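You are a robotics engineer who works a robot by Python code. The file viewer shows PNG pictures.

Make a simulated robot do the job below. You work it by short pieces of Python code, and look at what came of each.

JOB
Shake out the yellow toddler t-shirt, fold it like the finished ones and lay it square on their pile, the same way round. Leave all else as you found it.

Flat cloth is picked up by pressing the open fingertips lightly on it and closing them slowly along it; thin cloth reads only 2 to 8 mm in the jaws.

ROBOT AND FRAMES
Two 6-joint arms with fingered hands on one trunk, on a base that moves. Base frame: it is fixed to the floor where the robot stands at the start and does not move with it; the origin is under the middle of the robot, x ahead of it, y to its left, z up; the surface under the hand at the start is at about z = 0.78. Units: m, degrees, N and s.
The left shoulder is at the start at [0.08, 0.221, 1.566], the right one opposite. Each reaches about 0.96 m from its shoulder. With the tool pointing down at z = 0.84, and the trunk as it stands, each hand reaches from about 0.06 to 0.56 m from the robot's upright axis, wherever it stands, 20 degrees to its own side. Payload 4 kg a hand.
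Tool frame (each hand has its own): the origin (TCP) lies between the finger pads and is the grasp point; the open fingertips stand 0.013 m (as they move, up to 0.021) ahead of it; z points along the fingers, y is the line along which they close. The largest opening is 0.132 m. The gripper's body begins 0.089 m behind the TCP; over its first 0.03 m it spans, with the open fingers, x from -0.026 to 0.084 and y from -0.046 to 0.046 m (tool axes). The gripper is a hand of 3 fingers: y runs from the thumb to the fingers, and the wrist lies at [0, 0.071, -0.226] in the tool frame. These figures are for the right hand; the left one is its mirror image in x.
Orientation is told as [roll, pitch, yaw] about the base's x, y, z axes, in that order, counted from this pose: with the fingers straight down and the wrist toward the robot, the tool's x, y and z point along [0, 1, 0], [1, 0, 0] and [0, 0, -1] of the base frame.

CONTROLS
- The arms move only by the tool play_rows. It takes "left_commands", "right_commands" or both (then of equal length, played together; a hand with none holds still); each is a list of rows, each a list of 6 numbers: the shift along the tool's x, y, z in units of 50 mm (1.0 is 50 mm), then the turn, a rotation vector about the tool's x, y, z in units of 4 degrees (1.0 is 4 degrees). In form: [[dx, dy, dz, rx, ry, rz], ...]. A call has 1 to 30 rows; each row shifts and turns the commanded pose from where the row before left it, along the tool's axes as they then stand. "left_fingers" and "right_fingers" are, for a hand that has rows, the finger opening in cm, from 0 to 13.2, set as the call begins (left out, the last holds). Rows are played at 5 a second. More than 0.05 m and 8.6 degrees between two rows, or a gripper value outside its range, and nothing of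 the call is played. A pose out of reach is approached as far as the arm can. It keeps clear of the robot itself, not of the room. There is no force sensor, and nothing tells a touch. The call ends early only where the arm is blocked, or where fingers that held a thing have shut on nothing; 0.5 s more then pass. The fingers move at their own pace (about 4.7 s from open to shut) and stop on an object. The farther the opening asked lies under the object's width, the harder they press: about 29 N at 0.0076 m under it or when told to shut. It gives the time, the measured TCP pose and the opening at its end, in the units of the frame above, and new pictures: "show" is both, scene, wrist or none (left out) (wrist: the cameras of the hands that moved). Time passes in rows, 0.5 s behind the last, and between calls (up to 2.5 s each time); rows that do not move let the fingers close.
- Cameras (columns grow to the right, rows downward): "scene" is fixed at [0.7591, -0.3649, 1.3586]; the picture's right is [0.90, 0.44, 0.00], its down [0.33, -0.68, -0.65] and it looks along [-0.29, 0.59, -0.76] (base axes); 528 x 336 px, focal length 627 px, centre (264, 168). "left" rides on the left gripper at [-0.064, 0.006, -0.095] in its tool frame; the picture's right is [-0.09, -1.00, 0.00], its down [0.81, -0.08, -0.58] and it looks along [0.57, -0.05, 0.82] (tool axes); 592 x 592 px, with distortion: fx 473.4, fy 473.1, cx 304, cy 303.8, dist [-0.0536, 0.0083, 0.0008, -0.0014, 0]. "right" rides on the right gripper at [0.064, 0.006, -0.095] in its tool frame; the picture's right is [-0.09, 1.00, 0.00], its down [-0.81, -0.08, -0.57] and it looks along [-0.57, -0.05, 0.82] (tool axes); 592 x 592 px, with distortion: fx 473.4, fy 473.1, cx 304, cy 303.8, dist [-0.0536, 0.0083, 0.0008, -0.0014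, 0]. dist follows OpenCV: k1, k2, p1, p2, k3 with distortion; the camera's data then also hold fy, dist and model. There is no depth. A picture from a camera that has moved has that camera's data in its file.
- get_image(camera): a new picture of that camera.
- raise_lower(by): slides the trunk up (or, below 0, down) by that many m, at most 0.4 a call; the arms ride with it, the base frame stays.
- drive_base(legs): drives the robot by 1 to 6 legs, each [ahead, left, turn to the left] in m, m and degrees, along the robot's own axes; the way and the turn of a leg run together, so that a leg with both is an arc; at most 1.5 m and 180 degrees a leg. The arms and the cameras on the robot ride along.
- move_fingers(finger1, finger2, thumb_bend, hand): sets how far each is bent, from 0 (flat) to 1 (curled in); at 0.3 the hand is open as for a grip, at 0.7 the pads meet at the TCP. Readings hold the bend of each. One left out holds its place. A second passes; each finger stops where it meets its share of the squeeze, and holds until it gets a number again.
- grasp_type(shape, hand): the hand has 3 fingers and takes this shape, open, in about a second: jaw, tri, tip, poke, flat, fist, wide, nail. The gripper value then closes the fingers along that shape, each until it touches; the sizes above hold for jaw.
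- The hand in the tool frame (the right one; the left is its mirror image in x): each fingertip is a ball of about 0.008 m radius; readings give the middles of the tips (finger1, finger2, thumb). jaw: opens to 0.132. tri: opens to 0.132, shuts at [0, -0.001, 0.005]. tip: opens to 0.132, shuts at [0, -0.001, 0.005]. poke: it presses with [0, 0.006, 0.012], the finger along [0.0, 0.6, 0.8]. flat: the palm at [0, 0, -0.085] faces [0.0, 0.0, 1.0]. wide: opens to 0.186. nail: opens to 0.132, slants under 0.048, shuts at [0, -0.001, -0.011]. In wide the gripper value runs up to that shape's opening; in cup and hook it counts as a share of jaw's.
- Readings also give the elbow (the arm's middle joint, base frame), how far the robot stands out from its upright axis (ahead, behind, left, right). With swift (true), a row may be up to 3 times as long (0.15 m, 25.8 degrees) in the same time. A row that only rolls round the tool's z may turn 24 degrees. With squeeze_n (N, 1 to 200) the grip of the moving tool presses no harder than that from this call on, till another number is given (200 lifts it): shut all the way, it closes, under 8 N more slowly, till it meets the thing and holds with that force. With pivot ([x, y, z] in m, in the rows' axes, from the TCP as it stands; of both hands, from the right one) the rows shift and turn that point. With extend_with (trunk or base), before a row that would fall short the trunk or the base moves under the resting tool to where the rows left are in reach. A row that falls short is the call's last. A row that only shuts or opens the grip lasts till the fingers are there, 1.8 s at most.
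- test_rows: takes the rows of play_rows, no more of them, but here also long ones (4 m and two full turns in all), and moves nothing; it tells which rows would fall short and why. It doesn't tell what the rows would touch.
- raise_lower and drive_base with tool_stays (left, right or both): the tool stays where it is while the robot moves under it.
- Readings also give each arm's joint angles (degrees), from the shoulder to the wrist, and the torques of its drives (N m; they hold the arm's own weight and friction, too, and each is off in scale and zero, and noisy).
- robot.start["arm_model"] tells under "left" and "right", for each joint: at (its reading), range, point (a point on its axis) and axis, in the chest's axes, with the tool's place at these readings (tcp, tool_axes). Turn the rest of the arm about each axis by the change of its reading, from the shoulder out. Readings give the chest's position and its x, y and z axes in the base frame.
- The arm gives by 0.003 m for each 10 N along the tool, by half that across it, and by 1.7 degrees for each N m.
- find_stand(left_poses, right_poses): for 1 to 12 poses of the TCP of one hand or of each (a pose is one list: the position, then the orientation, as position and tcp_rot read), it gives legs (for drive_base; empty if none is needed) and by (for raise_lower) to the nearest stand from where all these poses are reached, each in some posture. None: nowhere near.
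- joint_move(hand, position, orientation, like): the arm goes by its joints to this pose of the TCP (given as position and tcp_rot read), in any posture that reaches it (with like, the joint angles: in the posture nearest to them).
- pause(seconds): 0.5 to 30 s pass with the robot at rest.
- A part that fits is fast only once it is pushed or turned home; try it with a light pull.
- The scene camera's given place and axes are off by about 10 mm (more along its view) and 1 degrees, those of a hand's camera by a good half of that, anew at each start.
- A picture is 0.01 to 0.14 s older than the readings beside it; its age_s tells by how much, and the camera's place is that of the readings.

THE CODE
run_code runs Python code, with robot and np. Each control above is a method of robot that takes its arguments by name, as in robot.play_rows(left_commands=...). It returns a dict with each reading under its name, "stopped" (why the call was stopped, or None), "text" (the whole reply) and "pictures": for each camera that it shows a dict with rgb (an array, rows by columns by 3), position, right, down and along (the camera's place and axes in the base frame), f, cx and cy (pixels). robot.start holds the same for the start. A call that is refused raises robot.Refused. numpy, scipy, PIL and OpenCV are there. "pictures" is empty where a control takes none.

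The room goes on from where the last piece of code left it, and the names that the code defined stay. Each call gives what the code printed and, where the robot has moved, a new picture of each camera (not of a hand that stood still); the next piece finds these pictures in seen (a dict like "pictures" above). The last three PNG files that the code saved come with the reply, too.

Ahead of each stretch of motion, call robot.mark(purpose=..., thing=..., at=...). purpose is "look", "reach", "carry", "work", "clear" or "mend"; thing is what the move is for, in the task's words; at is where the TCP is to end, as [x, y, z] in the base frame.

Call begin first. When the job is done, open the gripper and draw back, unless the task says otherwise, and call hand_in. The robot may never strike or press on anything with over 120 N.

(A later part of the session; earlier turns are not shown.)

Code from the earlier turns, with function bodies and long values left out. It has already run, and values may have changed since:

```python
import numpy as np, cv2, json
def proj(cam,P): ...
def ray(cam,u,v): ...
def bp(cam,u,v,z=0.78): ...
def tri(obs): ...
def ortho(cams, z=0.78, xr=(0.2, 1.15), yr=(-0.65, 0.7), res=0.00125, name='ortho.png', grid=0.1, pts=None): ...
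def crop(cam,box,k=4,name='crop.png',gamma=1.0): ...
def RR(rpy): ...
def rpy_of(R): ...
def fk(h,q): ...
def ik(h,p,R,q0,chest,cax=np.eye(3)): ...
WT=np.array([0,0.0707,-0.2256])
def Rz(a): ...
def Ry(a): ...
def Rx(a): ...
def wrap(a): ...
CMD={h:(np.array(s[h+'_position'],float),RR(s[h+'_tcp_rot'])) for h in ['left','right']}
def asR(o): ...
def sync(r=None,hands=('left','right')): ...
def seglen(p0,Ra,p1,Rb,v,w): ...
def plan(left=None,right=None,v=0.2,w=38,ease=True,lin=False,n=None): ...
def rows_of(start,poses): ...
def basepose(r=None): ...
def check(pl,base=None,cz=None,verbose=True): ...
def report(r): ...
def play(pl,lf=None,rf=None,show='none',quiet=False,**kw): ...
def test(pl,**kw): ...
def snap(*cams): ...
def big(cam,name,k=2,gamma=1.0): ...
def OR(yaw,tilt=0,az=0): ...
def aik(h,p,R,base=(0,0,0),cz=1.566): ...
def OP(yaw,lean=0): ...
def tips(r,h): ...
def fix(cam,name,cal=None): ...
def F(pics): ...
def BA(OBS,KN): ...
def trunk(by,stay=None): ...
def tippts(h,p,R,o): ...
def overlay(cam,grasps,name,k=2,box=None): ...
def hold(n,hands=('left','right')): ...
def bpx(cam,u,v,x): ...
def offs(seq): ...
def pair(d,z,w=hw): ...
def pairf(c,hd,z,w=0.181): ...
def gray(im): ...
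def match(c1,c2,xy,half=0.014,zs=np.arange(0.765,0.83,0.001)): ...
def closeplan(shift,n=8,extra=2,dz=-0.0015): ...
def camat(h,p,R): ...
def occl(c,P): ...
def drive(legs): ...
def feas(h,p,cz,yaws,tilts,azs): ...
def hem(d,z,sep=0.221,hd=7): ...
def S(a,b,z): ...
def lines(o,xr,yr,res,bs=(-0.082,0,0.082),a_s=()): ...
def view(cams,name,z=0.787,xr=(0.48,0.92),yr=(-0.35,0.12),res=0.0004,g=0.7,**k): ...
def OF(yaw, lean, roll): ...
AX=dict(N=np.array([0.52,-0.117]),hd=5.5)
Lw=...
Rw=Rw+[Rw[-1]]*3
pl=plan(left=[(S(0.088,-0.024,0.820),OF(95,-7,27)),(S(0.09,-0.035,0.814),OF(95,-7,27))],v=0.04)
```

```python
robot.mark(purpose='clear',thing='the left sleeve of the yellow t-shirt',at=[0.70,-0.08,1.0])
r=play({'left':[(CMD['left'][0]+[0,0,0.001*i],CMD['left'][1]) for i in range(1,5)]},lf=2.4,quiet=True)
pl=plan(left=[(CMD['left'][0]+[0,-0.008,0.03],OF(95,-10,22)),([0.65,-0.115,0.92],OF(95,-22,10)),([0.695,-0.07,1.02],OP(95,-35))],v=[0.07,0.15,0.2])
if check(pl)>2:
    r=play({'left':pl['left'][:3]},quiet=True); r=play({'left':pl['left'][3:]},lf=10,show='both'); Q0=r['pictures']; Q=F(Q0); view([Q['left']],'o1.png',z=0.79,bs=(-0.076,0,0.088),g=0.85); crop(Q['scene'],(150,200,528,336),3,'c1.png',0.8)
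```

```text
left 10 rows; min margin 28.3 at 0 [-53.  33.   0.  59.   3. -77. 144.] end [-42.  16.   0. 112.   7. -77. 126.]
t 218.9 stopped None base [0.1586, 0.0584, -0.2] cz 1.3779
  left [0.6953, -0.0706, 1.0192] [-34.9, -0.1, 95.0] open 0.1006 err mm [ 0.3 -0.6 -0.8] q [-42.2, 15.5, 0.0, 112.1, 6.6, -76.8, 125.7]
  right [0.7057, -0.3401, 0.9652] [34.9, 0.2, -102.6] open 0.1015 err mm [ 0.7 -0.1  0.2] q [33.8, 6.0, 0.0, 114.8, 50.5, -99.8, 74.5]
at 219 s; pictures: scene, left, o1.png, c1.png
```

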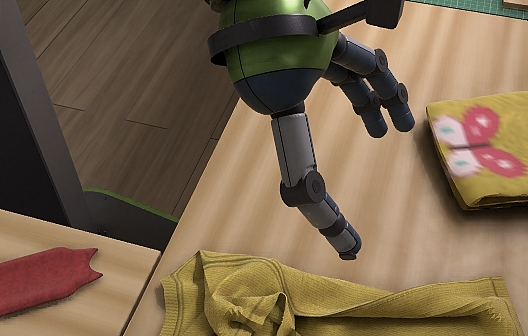

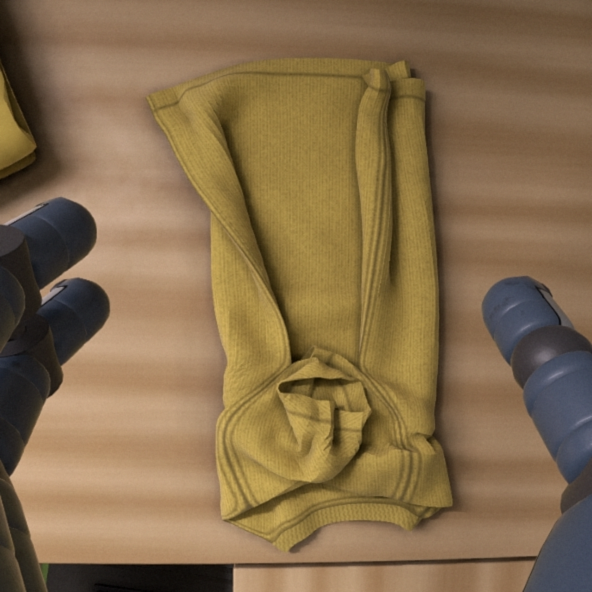

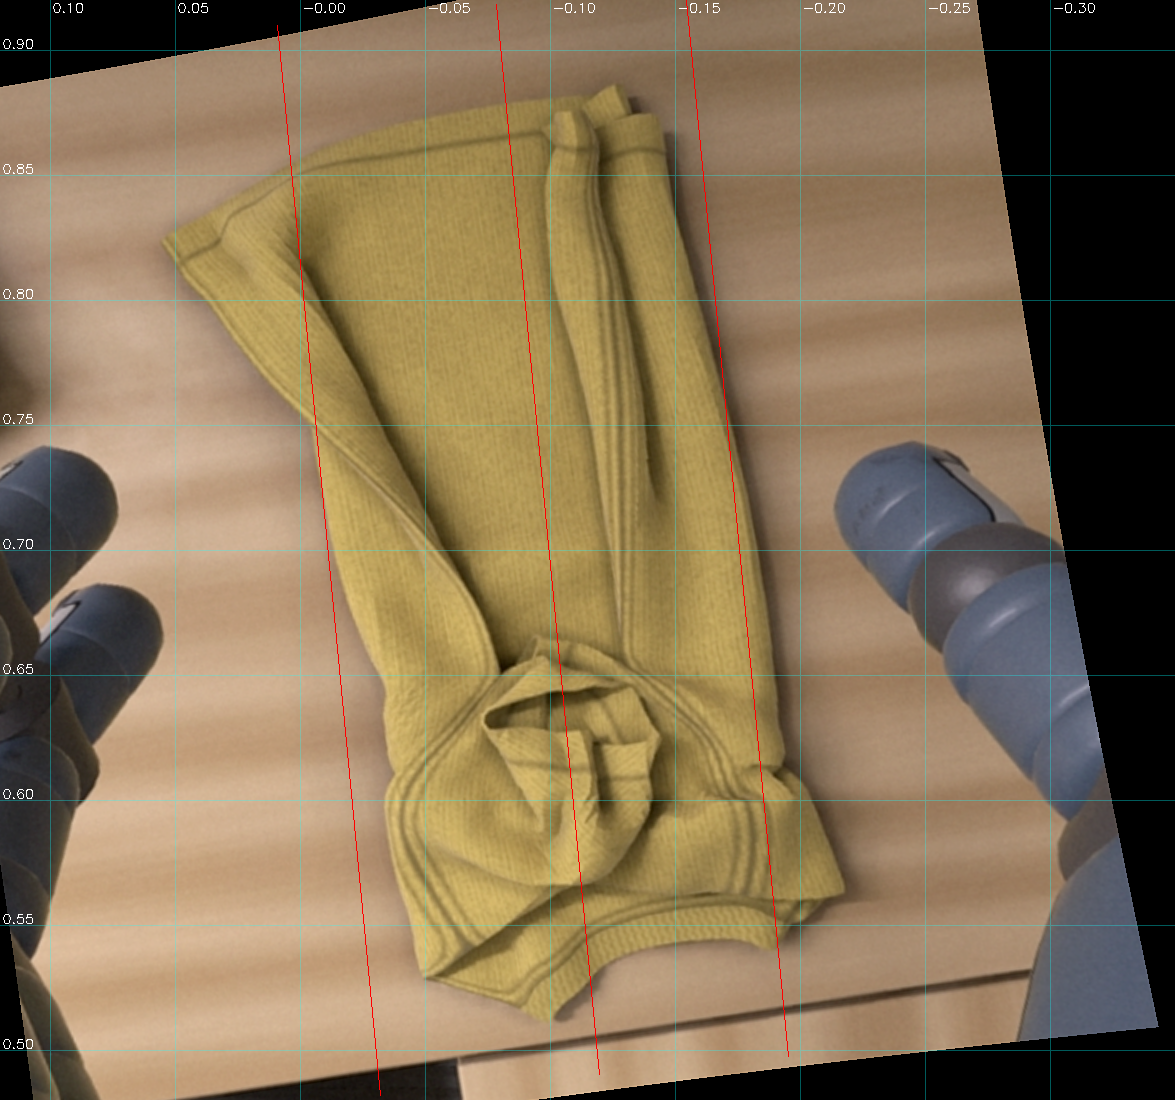

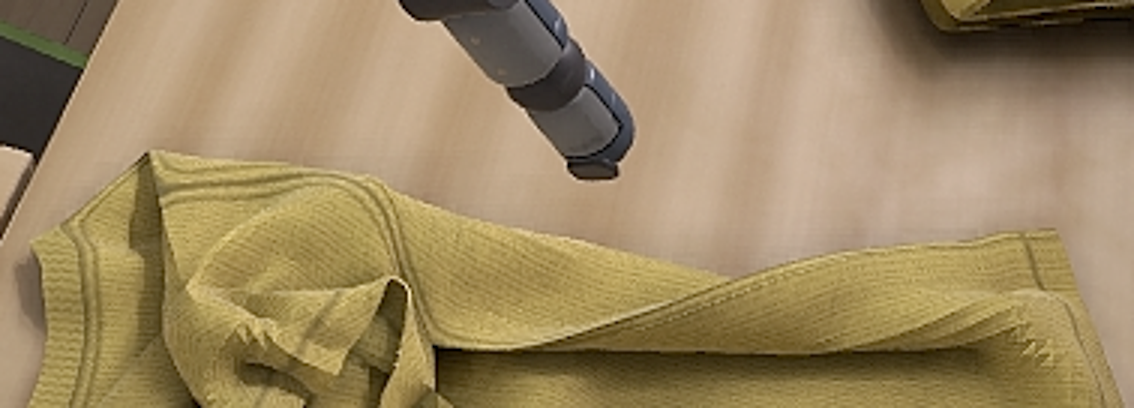

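```python
for u1,u2 in [((278,386),(282.7,292.3)),((333,403),(262.3,325)),((223,520),(200,250)),((147,98),(502,276.5)),((288,551),(160,281))]:
    P,e=tri([(Q['left'],*u1),(Q['scene'],*u2)]); print(P.round(4),e)
crop(Q['left'],(200,320,470,570),4,'c1.png',0.9);
```

```text
[ 0.6355 -0.0729  0.8154] [array([-0.2,  2.5]), array([1.6, 0.7])]
[ 0.6309 -0.1118  0.8138] [array([0. , 0.6]), array([0.4, 0.2])]
[ 0.5275 -0.0499  0.7888] [array([-0.2,  0.7]), array([0.4, 0.3])]
[0.8251 0.0562 0.7867] [array([-0.6, -1.6]), array([-1. ,  0.3])]
[ 0.5097 -0.1011  0.7884] [array([-0.5,  2.1]), array([1.1, 1. ])]
at 219 s; pictures: c1.png
```

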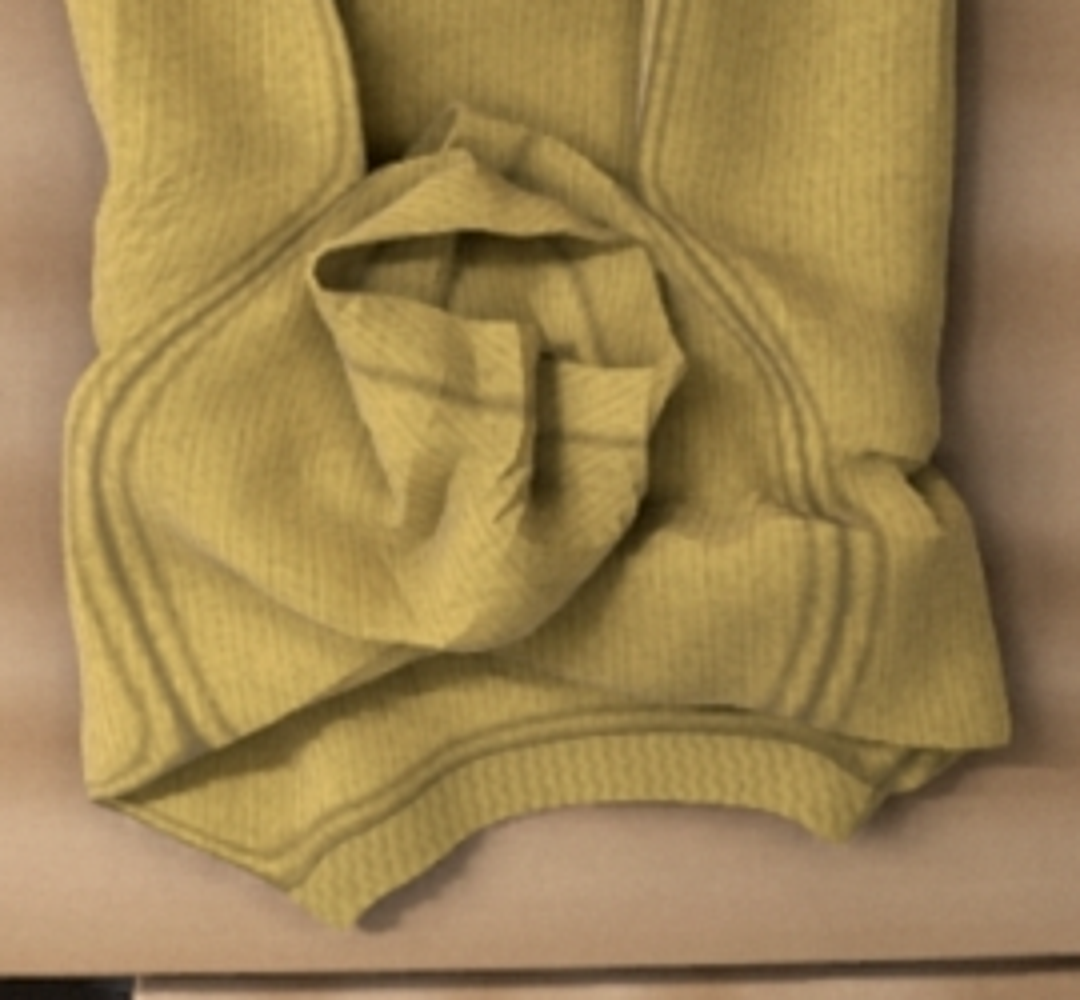

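```python
import inspect
P=snap('scene','left','right')
Q=F(P)
view([Q['left']],'vl.png',0.79,(0.45,0.95),(-0.3,0.15))
view([Q['scene']],'vs.png',0.79,(0.45,0.95),(-0.3,0.4))
from PIL import Image
Image.fromarray(P['scene']['rgb']).resize((1056,672),Image.LANCZOS).save('sc.png')
```

```text
at 219 s; pictures: vl.png, vs.png, sc.png
```

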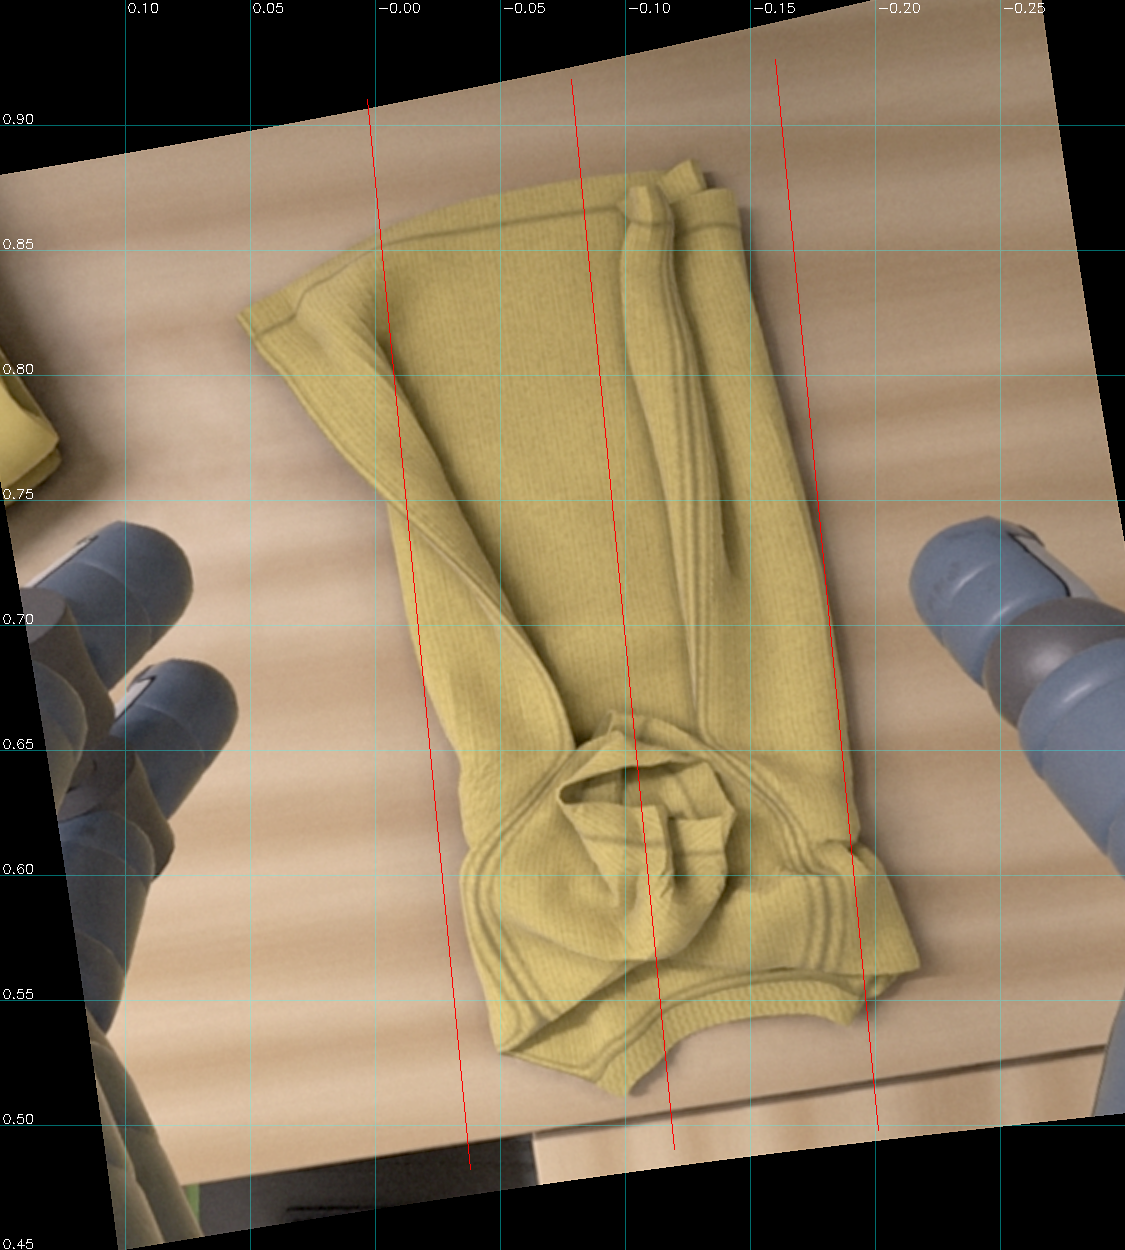

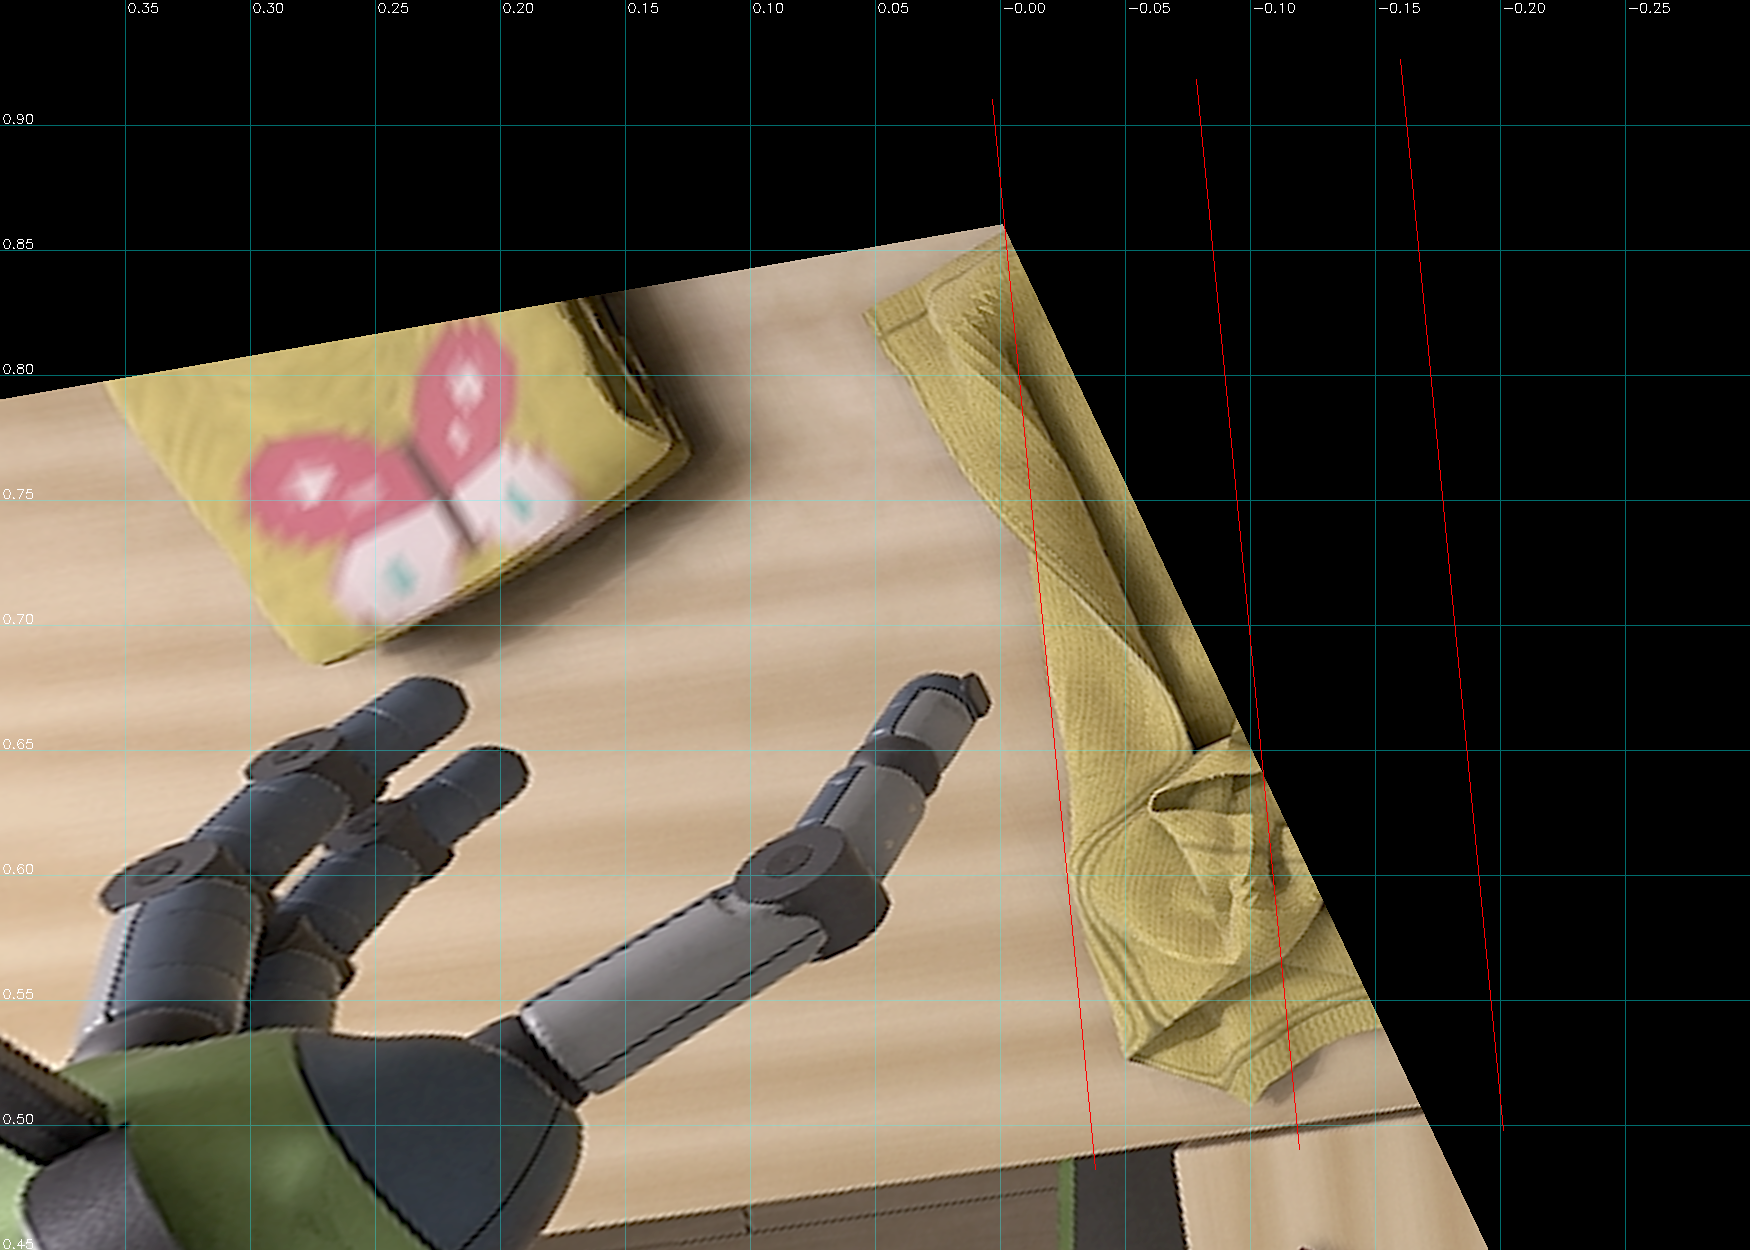

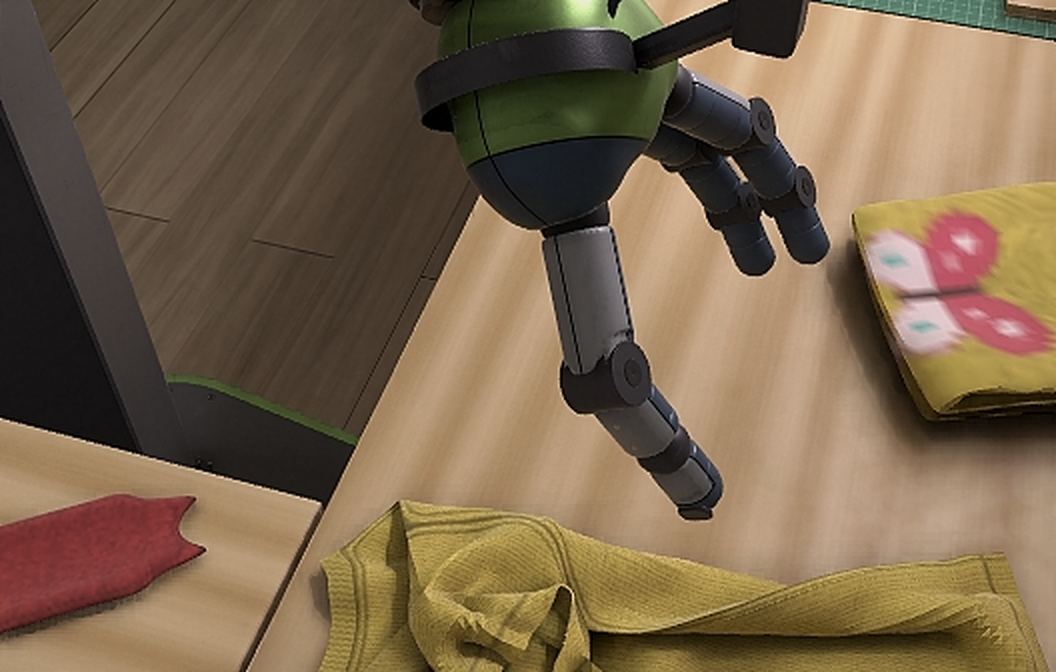

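```python
for k in ['left','right','scene']:
    print(k, np.round(proj(Q[k],np.array([0.61,-0.11,0.805])),0))
def around(cam,p,r=90,k=6,name='c.png',gamma=0.8):
    u,v=np.ravel(proj(cam,np.array(p)))[:2]
    H,W=cam['rgb'].shape[:2]
    box=(int(max(0,u-r)),int(max(0,v-r)),int(min(W,u+r)),int(min(H,v+r)))
    print(name,box)
    crop(cam,box,k,name,gamma)
around(Q['left'],[0.60,-0.11,0.805],110,5,'c1.png')
around(Q['right'],[0.60,-0.11,0.805],130,5,'c2.png')
around(Q['scene'],[0.60,-0.11,0.805],90,6,'c3.png')
```

```text
left [324. 430.]
right [  5. 554.]
scene [244. 319.]
c1.png (211, 333, 431, 553)
c2.png (0, 439, 139, 592)
c3.png (144, 225, 324, 336)
at 219 s; pictures: c1.png, c2.png, c3.png
```

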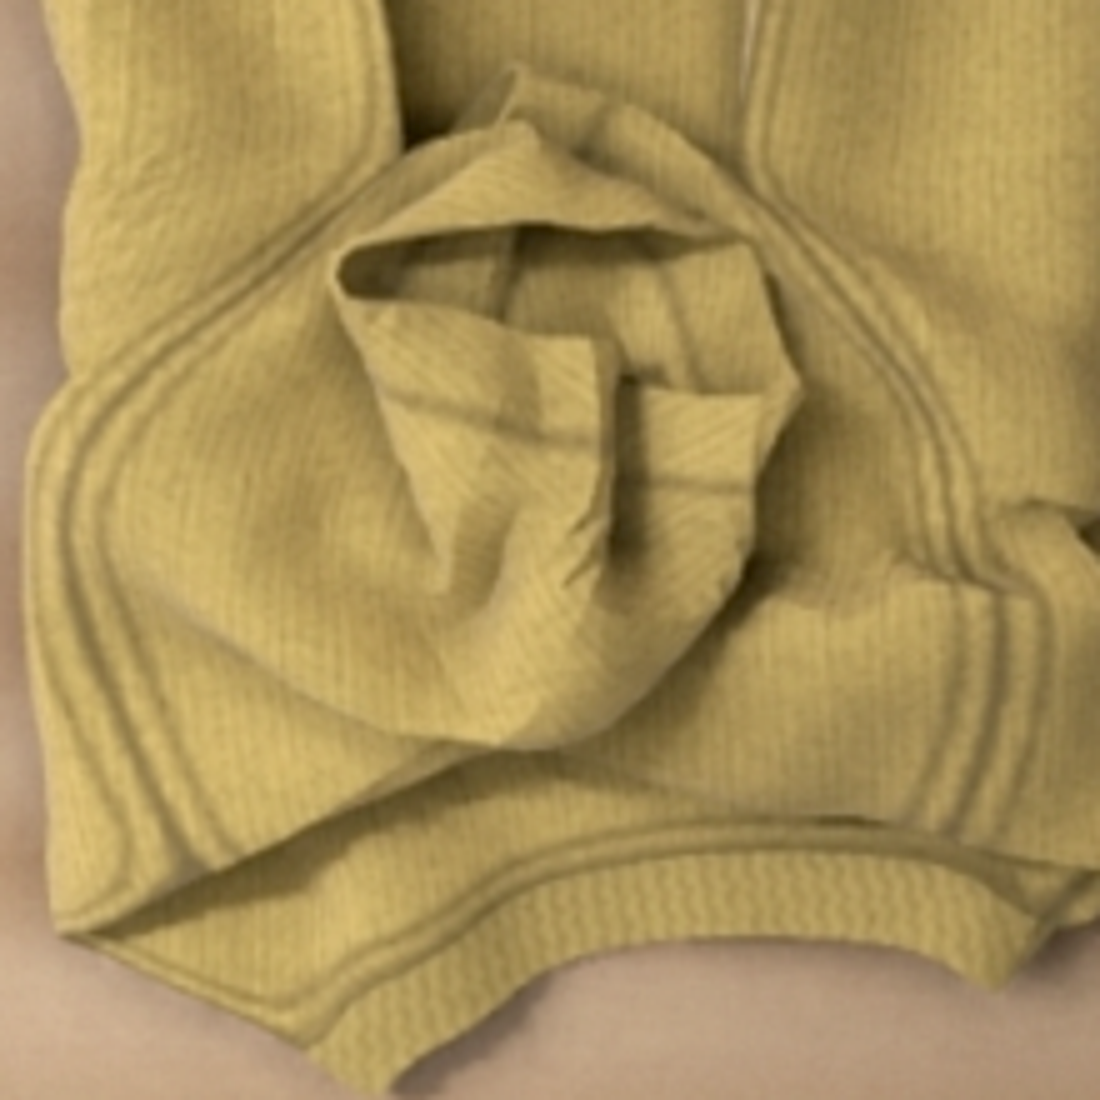

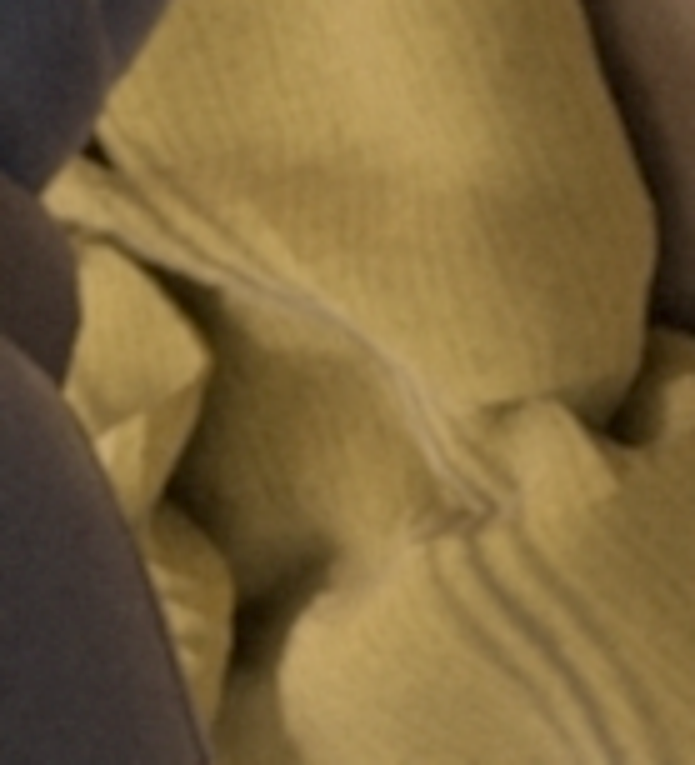

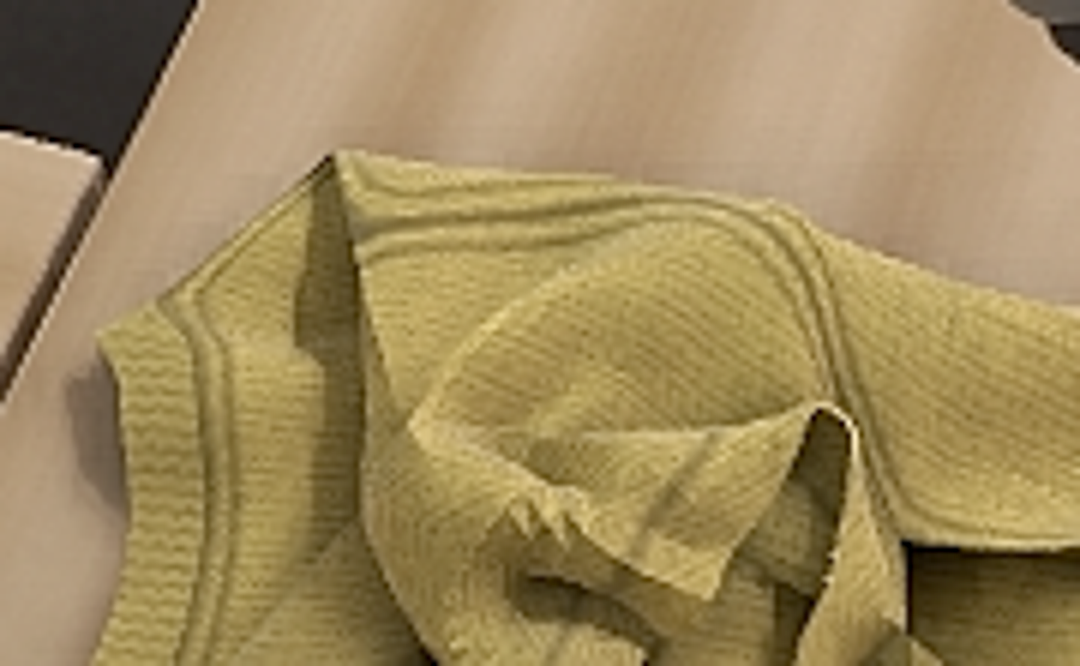

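```python
print('ridge',tri([(Q['left'],331,401),(Q['scene'],262.7,324.7)]))
print('tip',tri([(Q['left'],278,386),(Q['scene'],281,292.5)]))
AX.update(N=[0.527,-0.137],hd=11.5)
pl=plan(left=[([0.79,0.03,0.90],OP(116,-12)),([0.808,0.037,0.835],OP(122,-4))],v=0.18)
m=check(pl)
for p,R in [([0.808,0.037,0.792],OP(122,-4)),([0.835,-0.03,0.80],OF(104,-4,25))]:
    print(aik('left',np.array(p),R,*basepose())[0])
if m>2:
    robot.mark(purpose='reach',thing='yellow t-shirt, left hem corner',at=[0.808,0.037,0.792])
    r=play(pl,lf=2.5)
    P=snap('scene','left'); Q=F(P)
    overlay(Q['left'],[('left',np.array([0.808,0.037,0.792]),OP(122,-4),0.025)],'ov.png',2)
    view([Q['left']],'vl.png',0.787,(0.72,0.92),(-0.1,0.12),0.0002)
```

```text
ridge (array([ 0.63114258, -0.11056189,  0.81196138]), [array([-0.1,  1.3]), array([0.9, 0.4])])
tip (array([ 0.63450475, -0.07304929,  0.8138553 ]), [array([-0.3,  3.5]), array([2.3, 1. ])])
left 8 rows; min margin 35.7 at 7 [-20.  28.   0.  69.  23. -63. 136.] end [-20.  28.   0.  69.  23. -63. 136.]
(array([-19.98185034,  28.05824048,   0.        ,  60.73651201,
        25.06940547, -56.17873203, 132.74977694]), np.float64(39.25022306026784))
(None, np.float64(-4.719969302554943))
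t 221.1 stopped None base [0.1586, 0.0584, -0.2] cz 1.3779
  left [0.8077, 0.0374, 0.8345] [-4.0, -0.2, 122.3] open 0.0252 err mm [-0.3  0.4 -0.5] q [-20.1, 27.2, 0.0, 69.0, 23.0, -62.9, 136.6]
  right [0.7054, -0.3394, 0.9653] [34.9, 0.2, -102.6] open 0.1015 err mm [0.4 0.6 0.3] q [33.9, 5.8, 0.0, 115.0, 50.5, -99.8, 74.5]
at 221 s; pictures: scene, left, ov.png, vl.png
```

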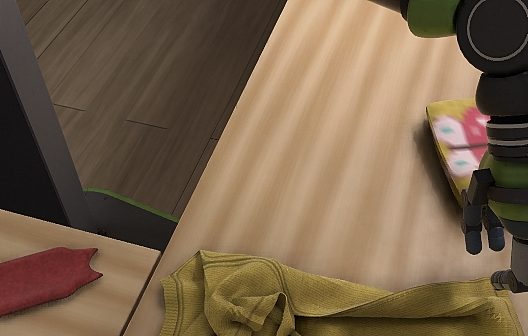

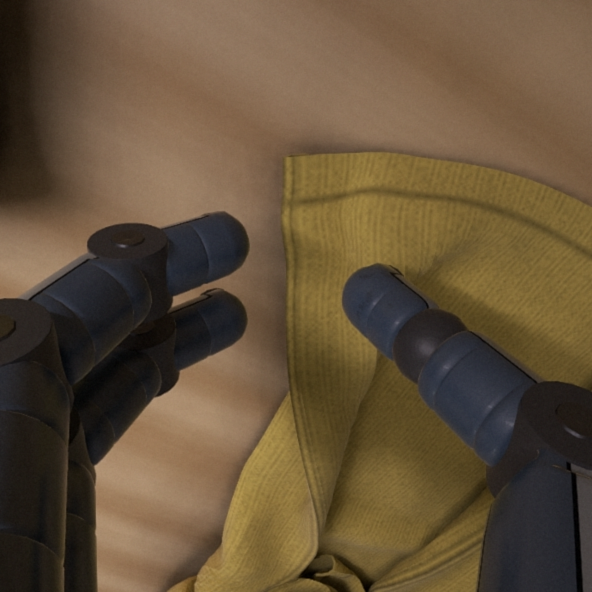

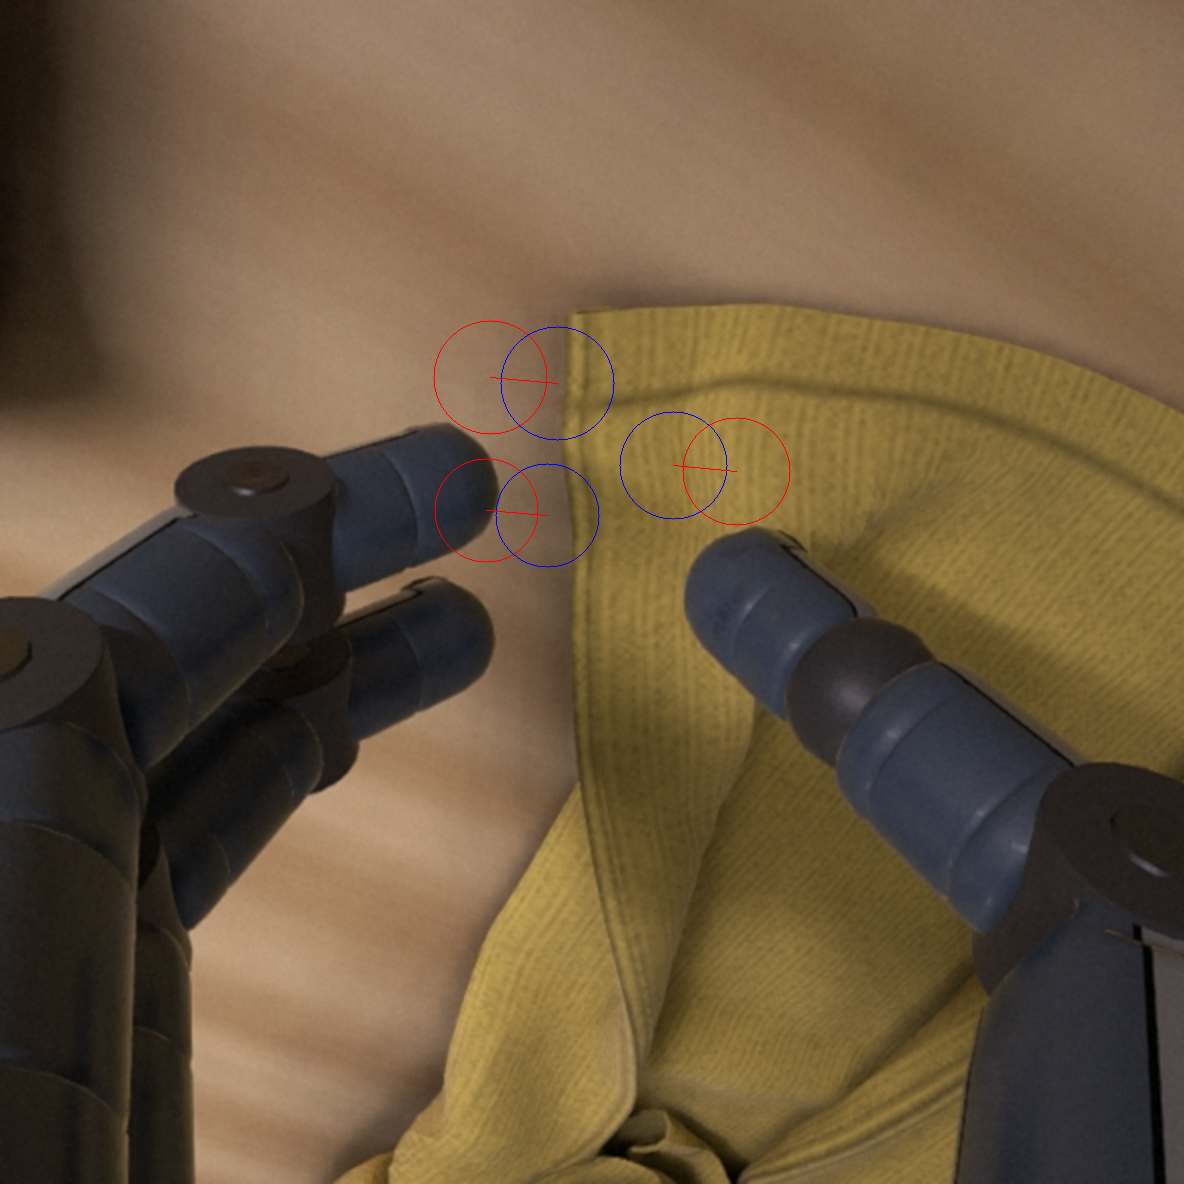

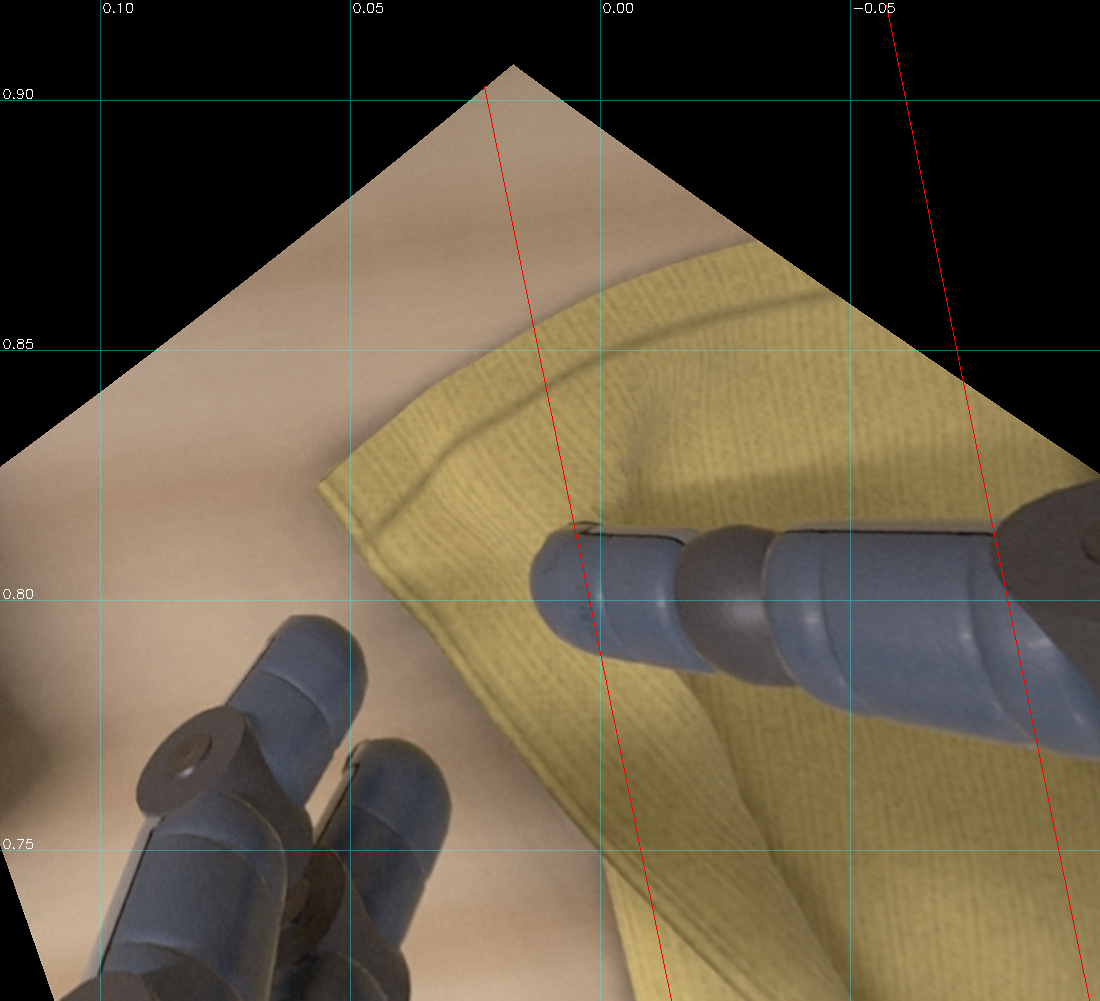

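```python
for o in [(104,-4,10),(104,-10,15),(104,-15,20),(104,-20,25),(108,-10,20)]:
    print(o,aik('left',np.array([0.835,-0.03,0.80]),OF(*o),*basepose())[0][1])
pl=plan(left=[([0.8085,0.0365,0.7935],OP(124,-3))],v=0.08)
if check(pl)>2:
    r=play(pl,quiet=True)
    r=play(closeplan({'left':-0.010},n=6,extra=2,dz=-0.001),lf=0)
    P=snap('scene','left'); Q=F(P)
```

```text
(104, -4, 10) -1.1968170349197662
(104, -10, 15) 18.24181120431045
(104, -15, 20) 15.361871878684845
(104, -20, 25) -1.218844017686609
(108, -10, 20) -1.9225884872332835
left 4 rows; min margin 35.8 at 0 [-20.  28.   0.  67.  23. -62. 136.] end [-20.  28.   0.  60.  25. -56. 135.]
t 224.1 stopped None base [0.1586, 0.0584, -0.2] cz 1.3779
  left [0.8155, 0.0277, 0.795] [-3.0, 0.0, 124.1] open 0.0 err mm [ 1.4 -0.5  2.5] q [-20.7, 30.1, 0.0, 57.7, 24.4, -54.6, 135.4]
  right [0.7057, -0.3394, 0.9653] [34.9, 0.2, -102.6] open 0.1015 err mm [0.7 0.6 0.3] q [33.8, 5.9, 0.0, 114.9, 50.5, -99.8, 74.5]
at 224 s; pictures: scene, left
```

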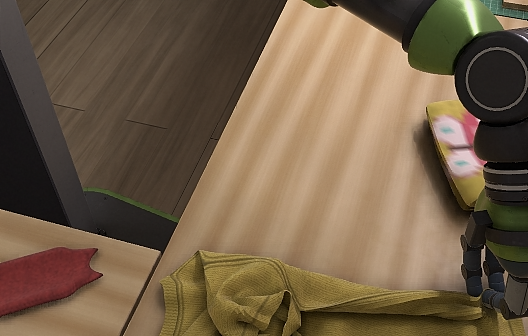

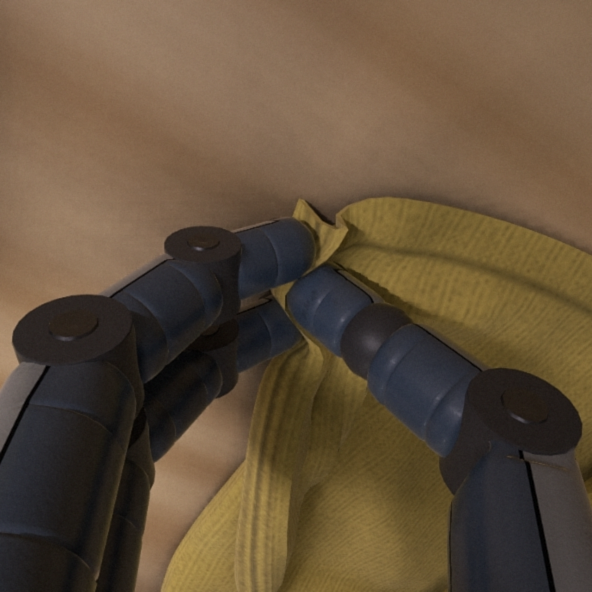

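```python
pl=plan(left=[([0.818,0.022,0.815],OF(120,-4,2)),([0.826,0.0,0.824],OF(112,-7,8)),([0.834,-0.02,0.814],OF(106,-10,13)),([0.838,-0.029,0.803],OF(104,-11,15))],v=0.06)
if check(pl)>2:
    robot.mark(purpose='work',thing='yellow t-shirt, fold left hem corner in',at=[0.838,-0.029,0.803])
    r=play(pl)
    P=snap('scene','left'); Q=F(P)
    view([Q['left']],'vl.png',0.787,(0.68,0.92),(-0.14,0.1),0.00025)
    around(Q['scene'],[0.78,-0.02,0.79],110,5,'c3.png')
```

```text
left 9 rows; min margin 21.6 at 8 [-29.  50.   0.  24.  15. -51. 120.] end [-29.  50.   0.  24.  15. -51. 120.]
t 226.6 stopped None base [0.1586, 0.0584, -0.2] cz 1.3779
  left [0.8395, -0.0297, 0.8018] [-11.5, -15.0, 104.1] open 0.0 err mm [ 1.5 -0.7 -1.2] q [-29.1, 51.0, 0.0, 22.0, 15.7, -49.6, 120.1]
  right [0.7057, -0.3394, 0.9655] [34.9, 0.2, -102.6] open 0.1015 err mm [0.7 0.6 0.5] q [33.8, 5.8, 0.0, 115.1, 50.5, -99.8, 74.6]
c3.png (329, 208, 528, 336)
at 227 s; pictures: scene, left, vl.png, c3.png
```

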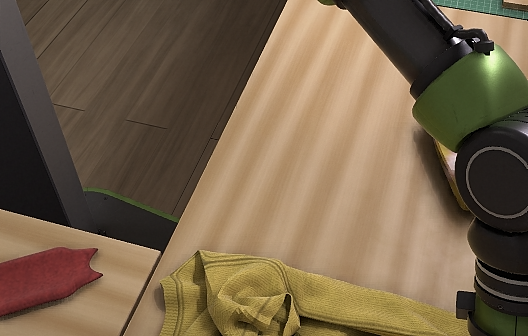

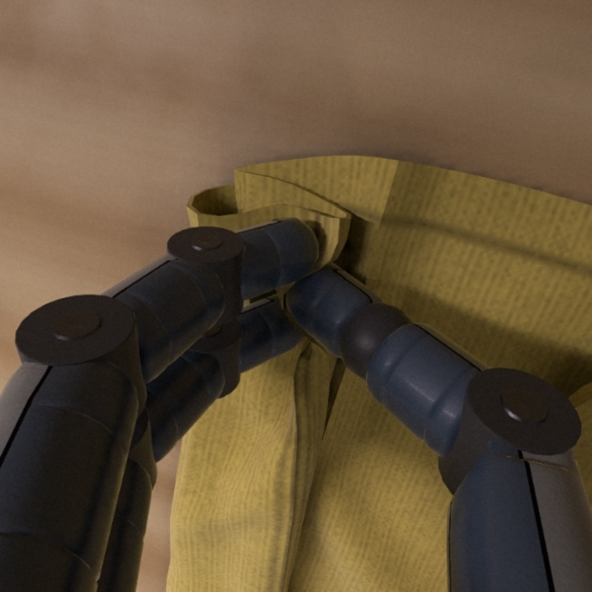

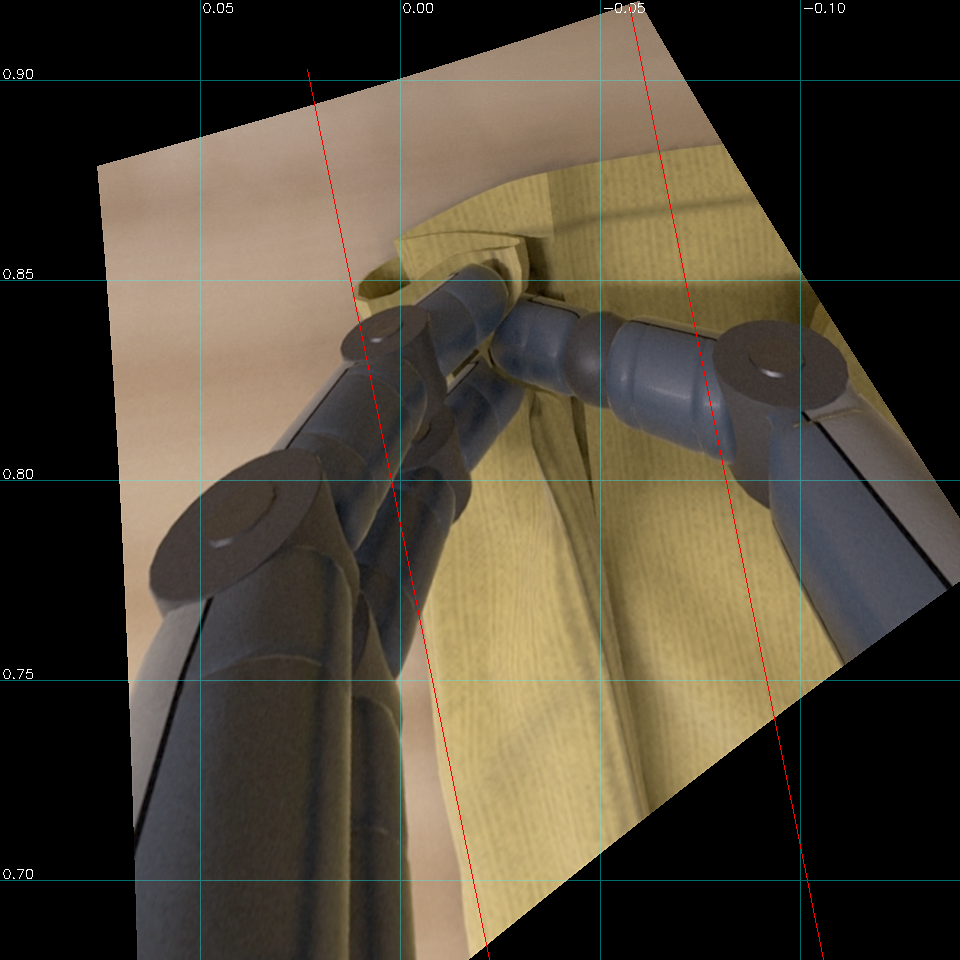

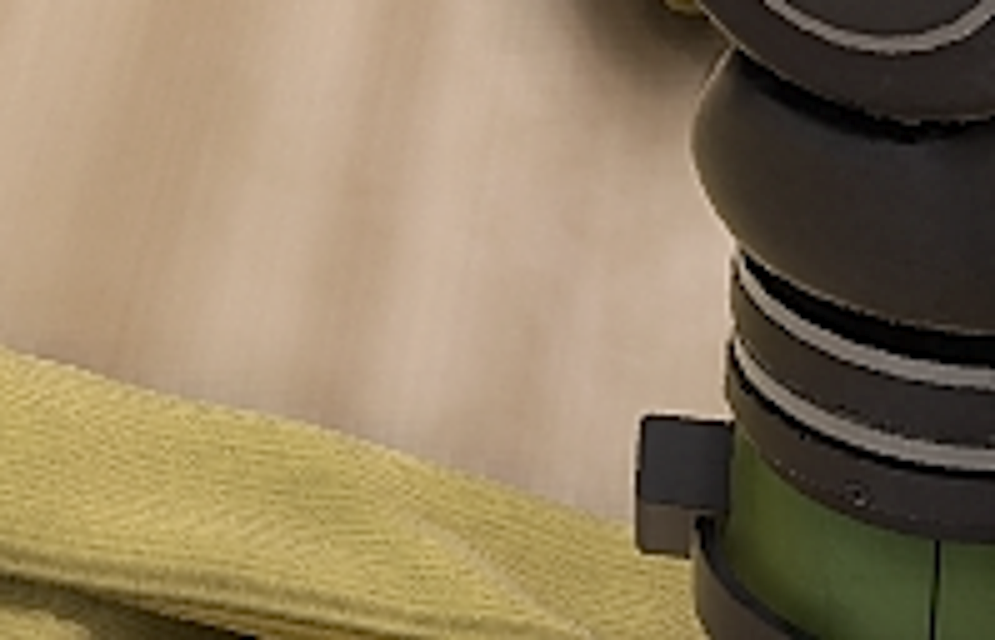

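```python
p1=plan(left=[([0.842,-0.046,0.8055],OF(104,-11,0))],v=0.03,n=4,ease=False)
save=CMD['left']; CMD['left']=p1['left'][-1]
p2=plan(left=[([0.846,-0.068,0.808],OF(103,-12,-2)),([0.842,-0.078,0.835],OF(102,-14,-2)),([0.80,-0.08,0.91],OP(101,-28))],v=[0.05,0.1,0.18])
CMD['left']=save
pl={'left':p1['left']+p2['left']}
if check(pl)>2:
    robot.mark(purpose='clear',thing='yellow t-shirt, left hem corner',at=[0.80,-0.08,0.91])
    r=play(pl,lf=3.0)
    P=snap('scene','left'); Q=F(P)
    view([Q['left']],'vl.png',0.79,(0.55,0.95),(-0.25,0.1),0.00035)
```

```text
left 12 rows; min margin 28.7 at 0 [-28.  47.   0.  31.  19. -52. 119.] end [-35.  26.   0.  79.  13. -59. 124.]
t 229.5 stopped None base [0.1586, 0.0584, -0.2] cz 1.3779
  left [0.8006, -0.0801, 0.909] [-27.9, -0.2, 101.0] open 0.0304 err mm [ 0.6 -0.1 -1. ] q [-34.9, 26.1, 0.0, 78.9, 12.5, -59.2, 123.7]
  right [0.7061, -0.3396, 0.9652] [34.9, 0.2, -102.6] open 0.1015 err mm [1.1 0.4 0.2] q [33.8, 5.9, 0.0, 114.9, 50.5, -99.8, 74.6]
at 230 s; pictures: scene, left, vl.png
```

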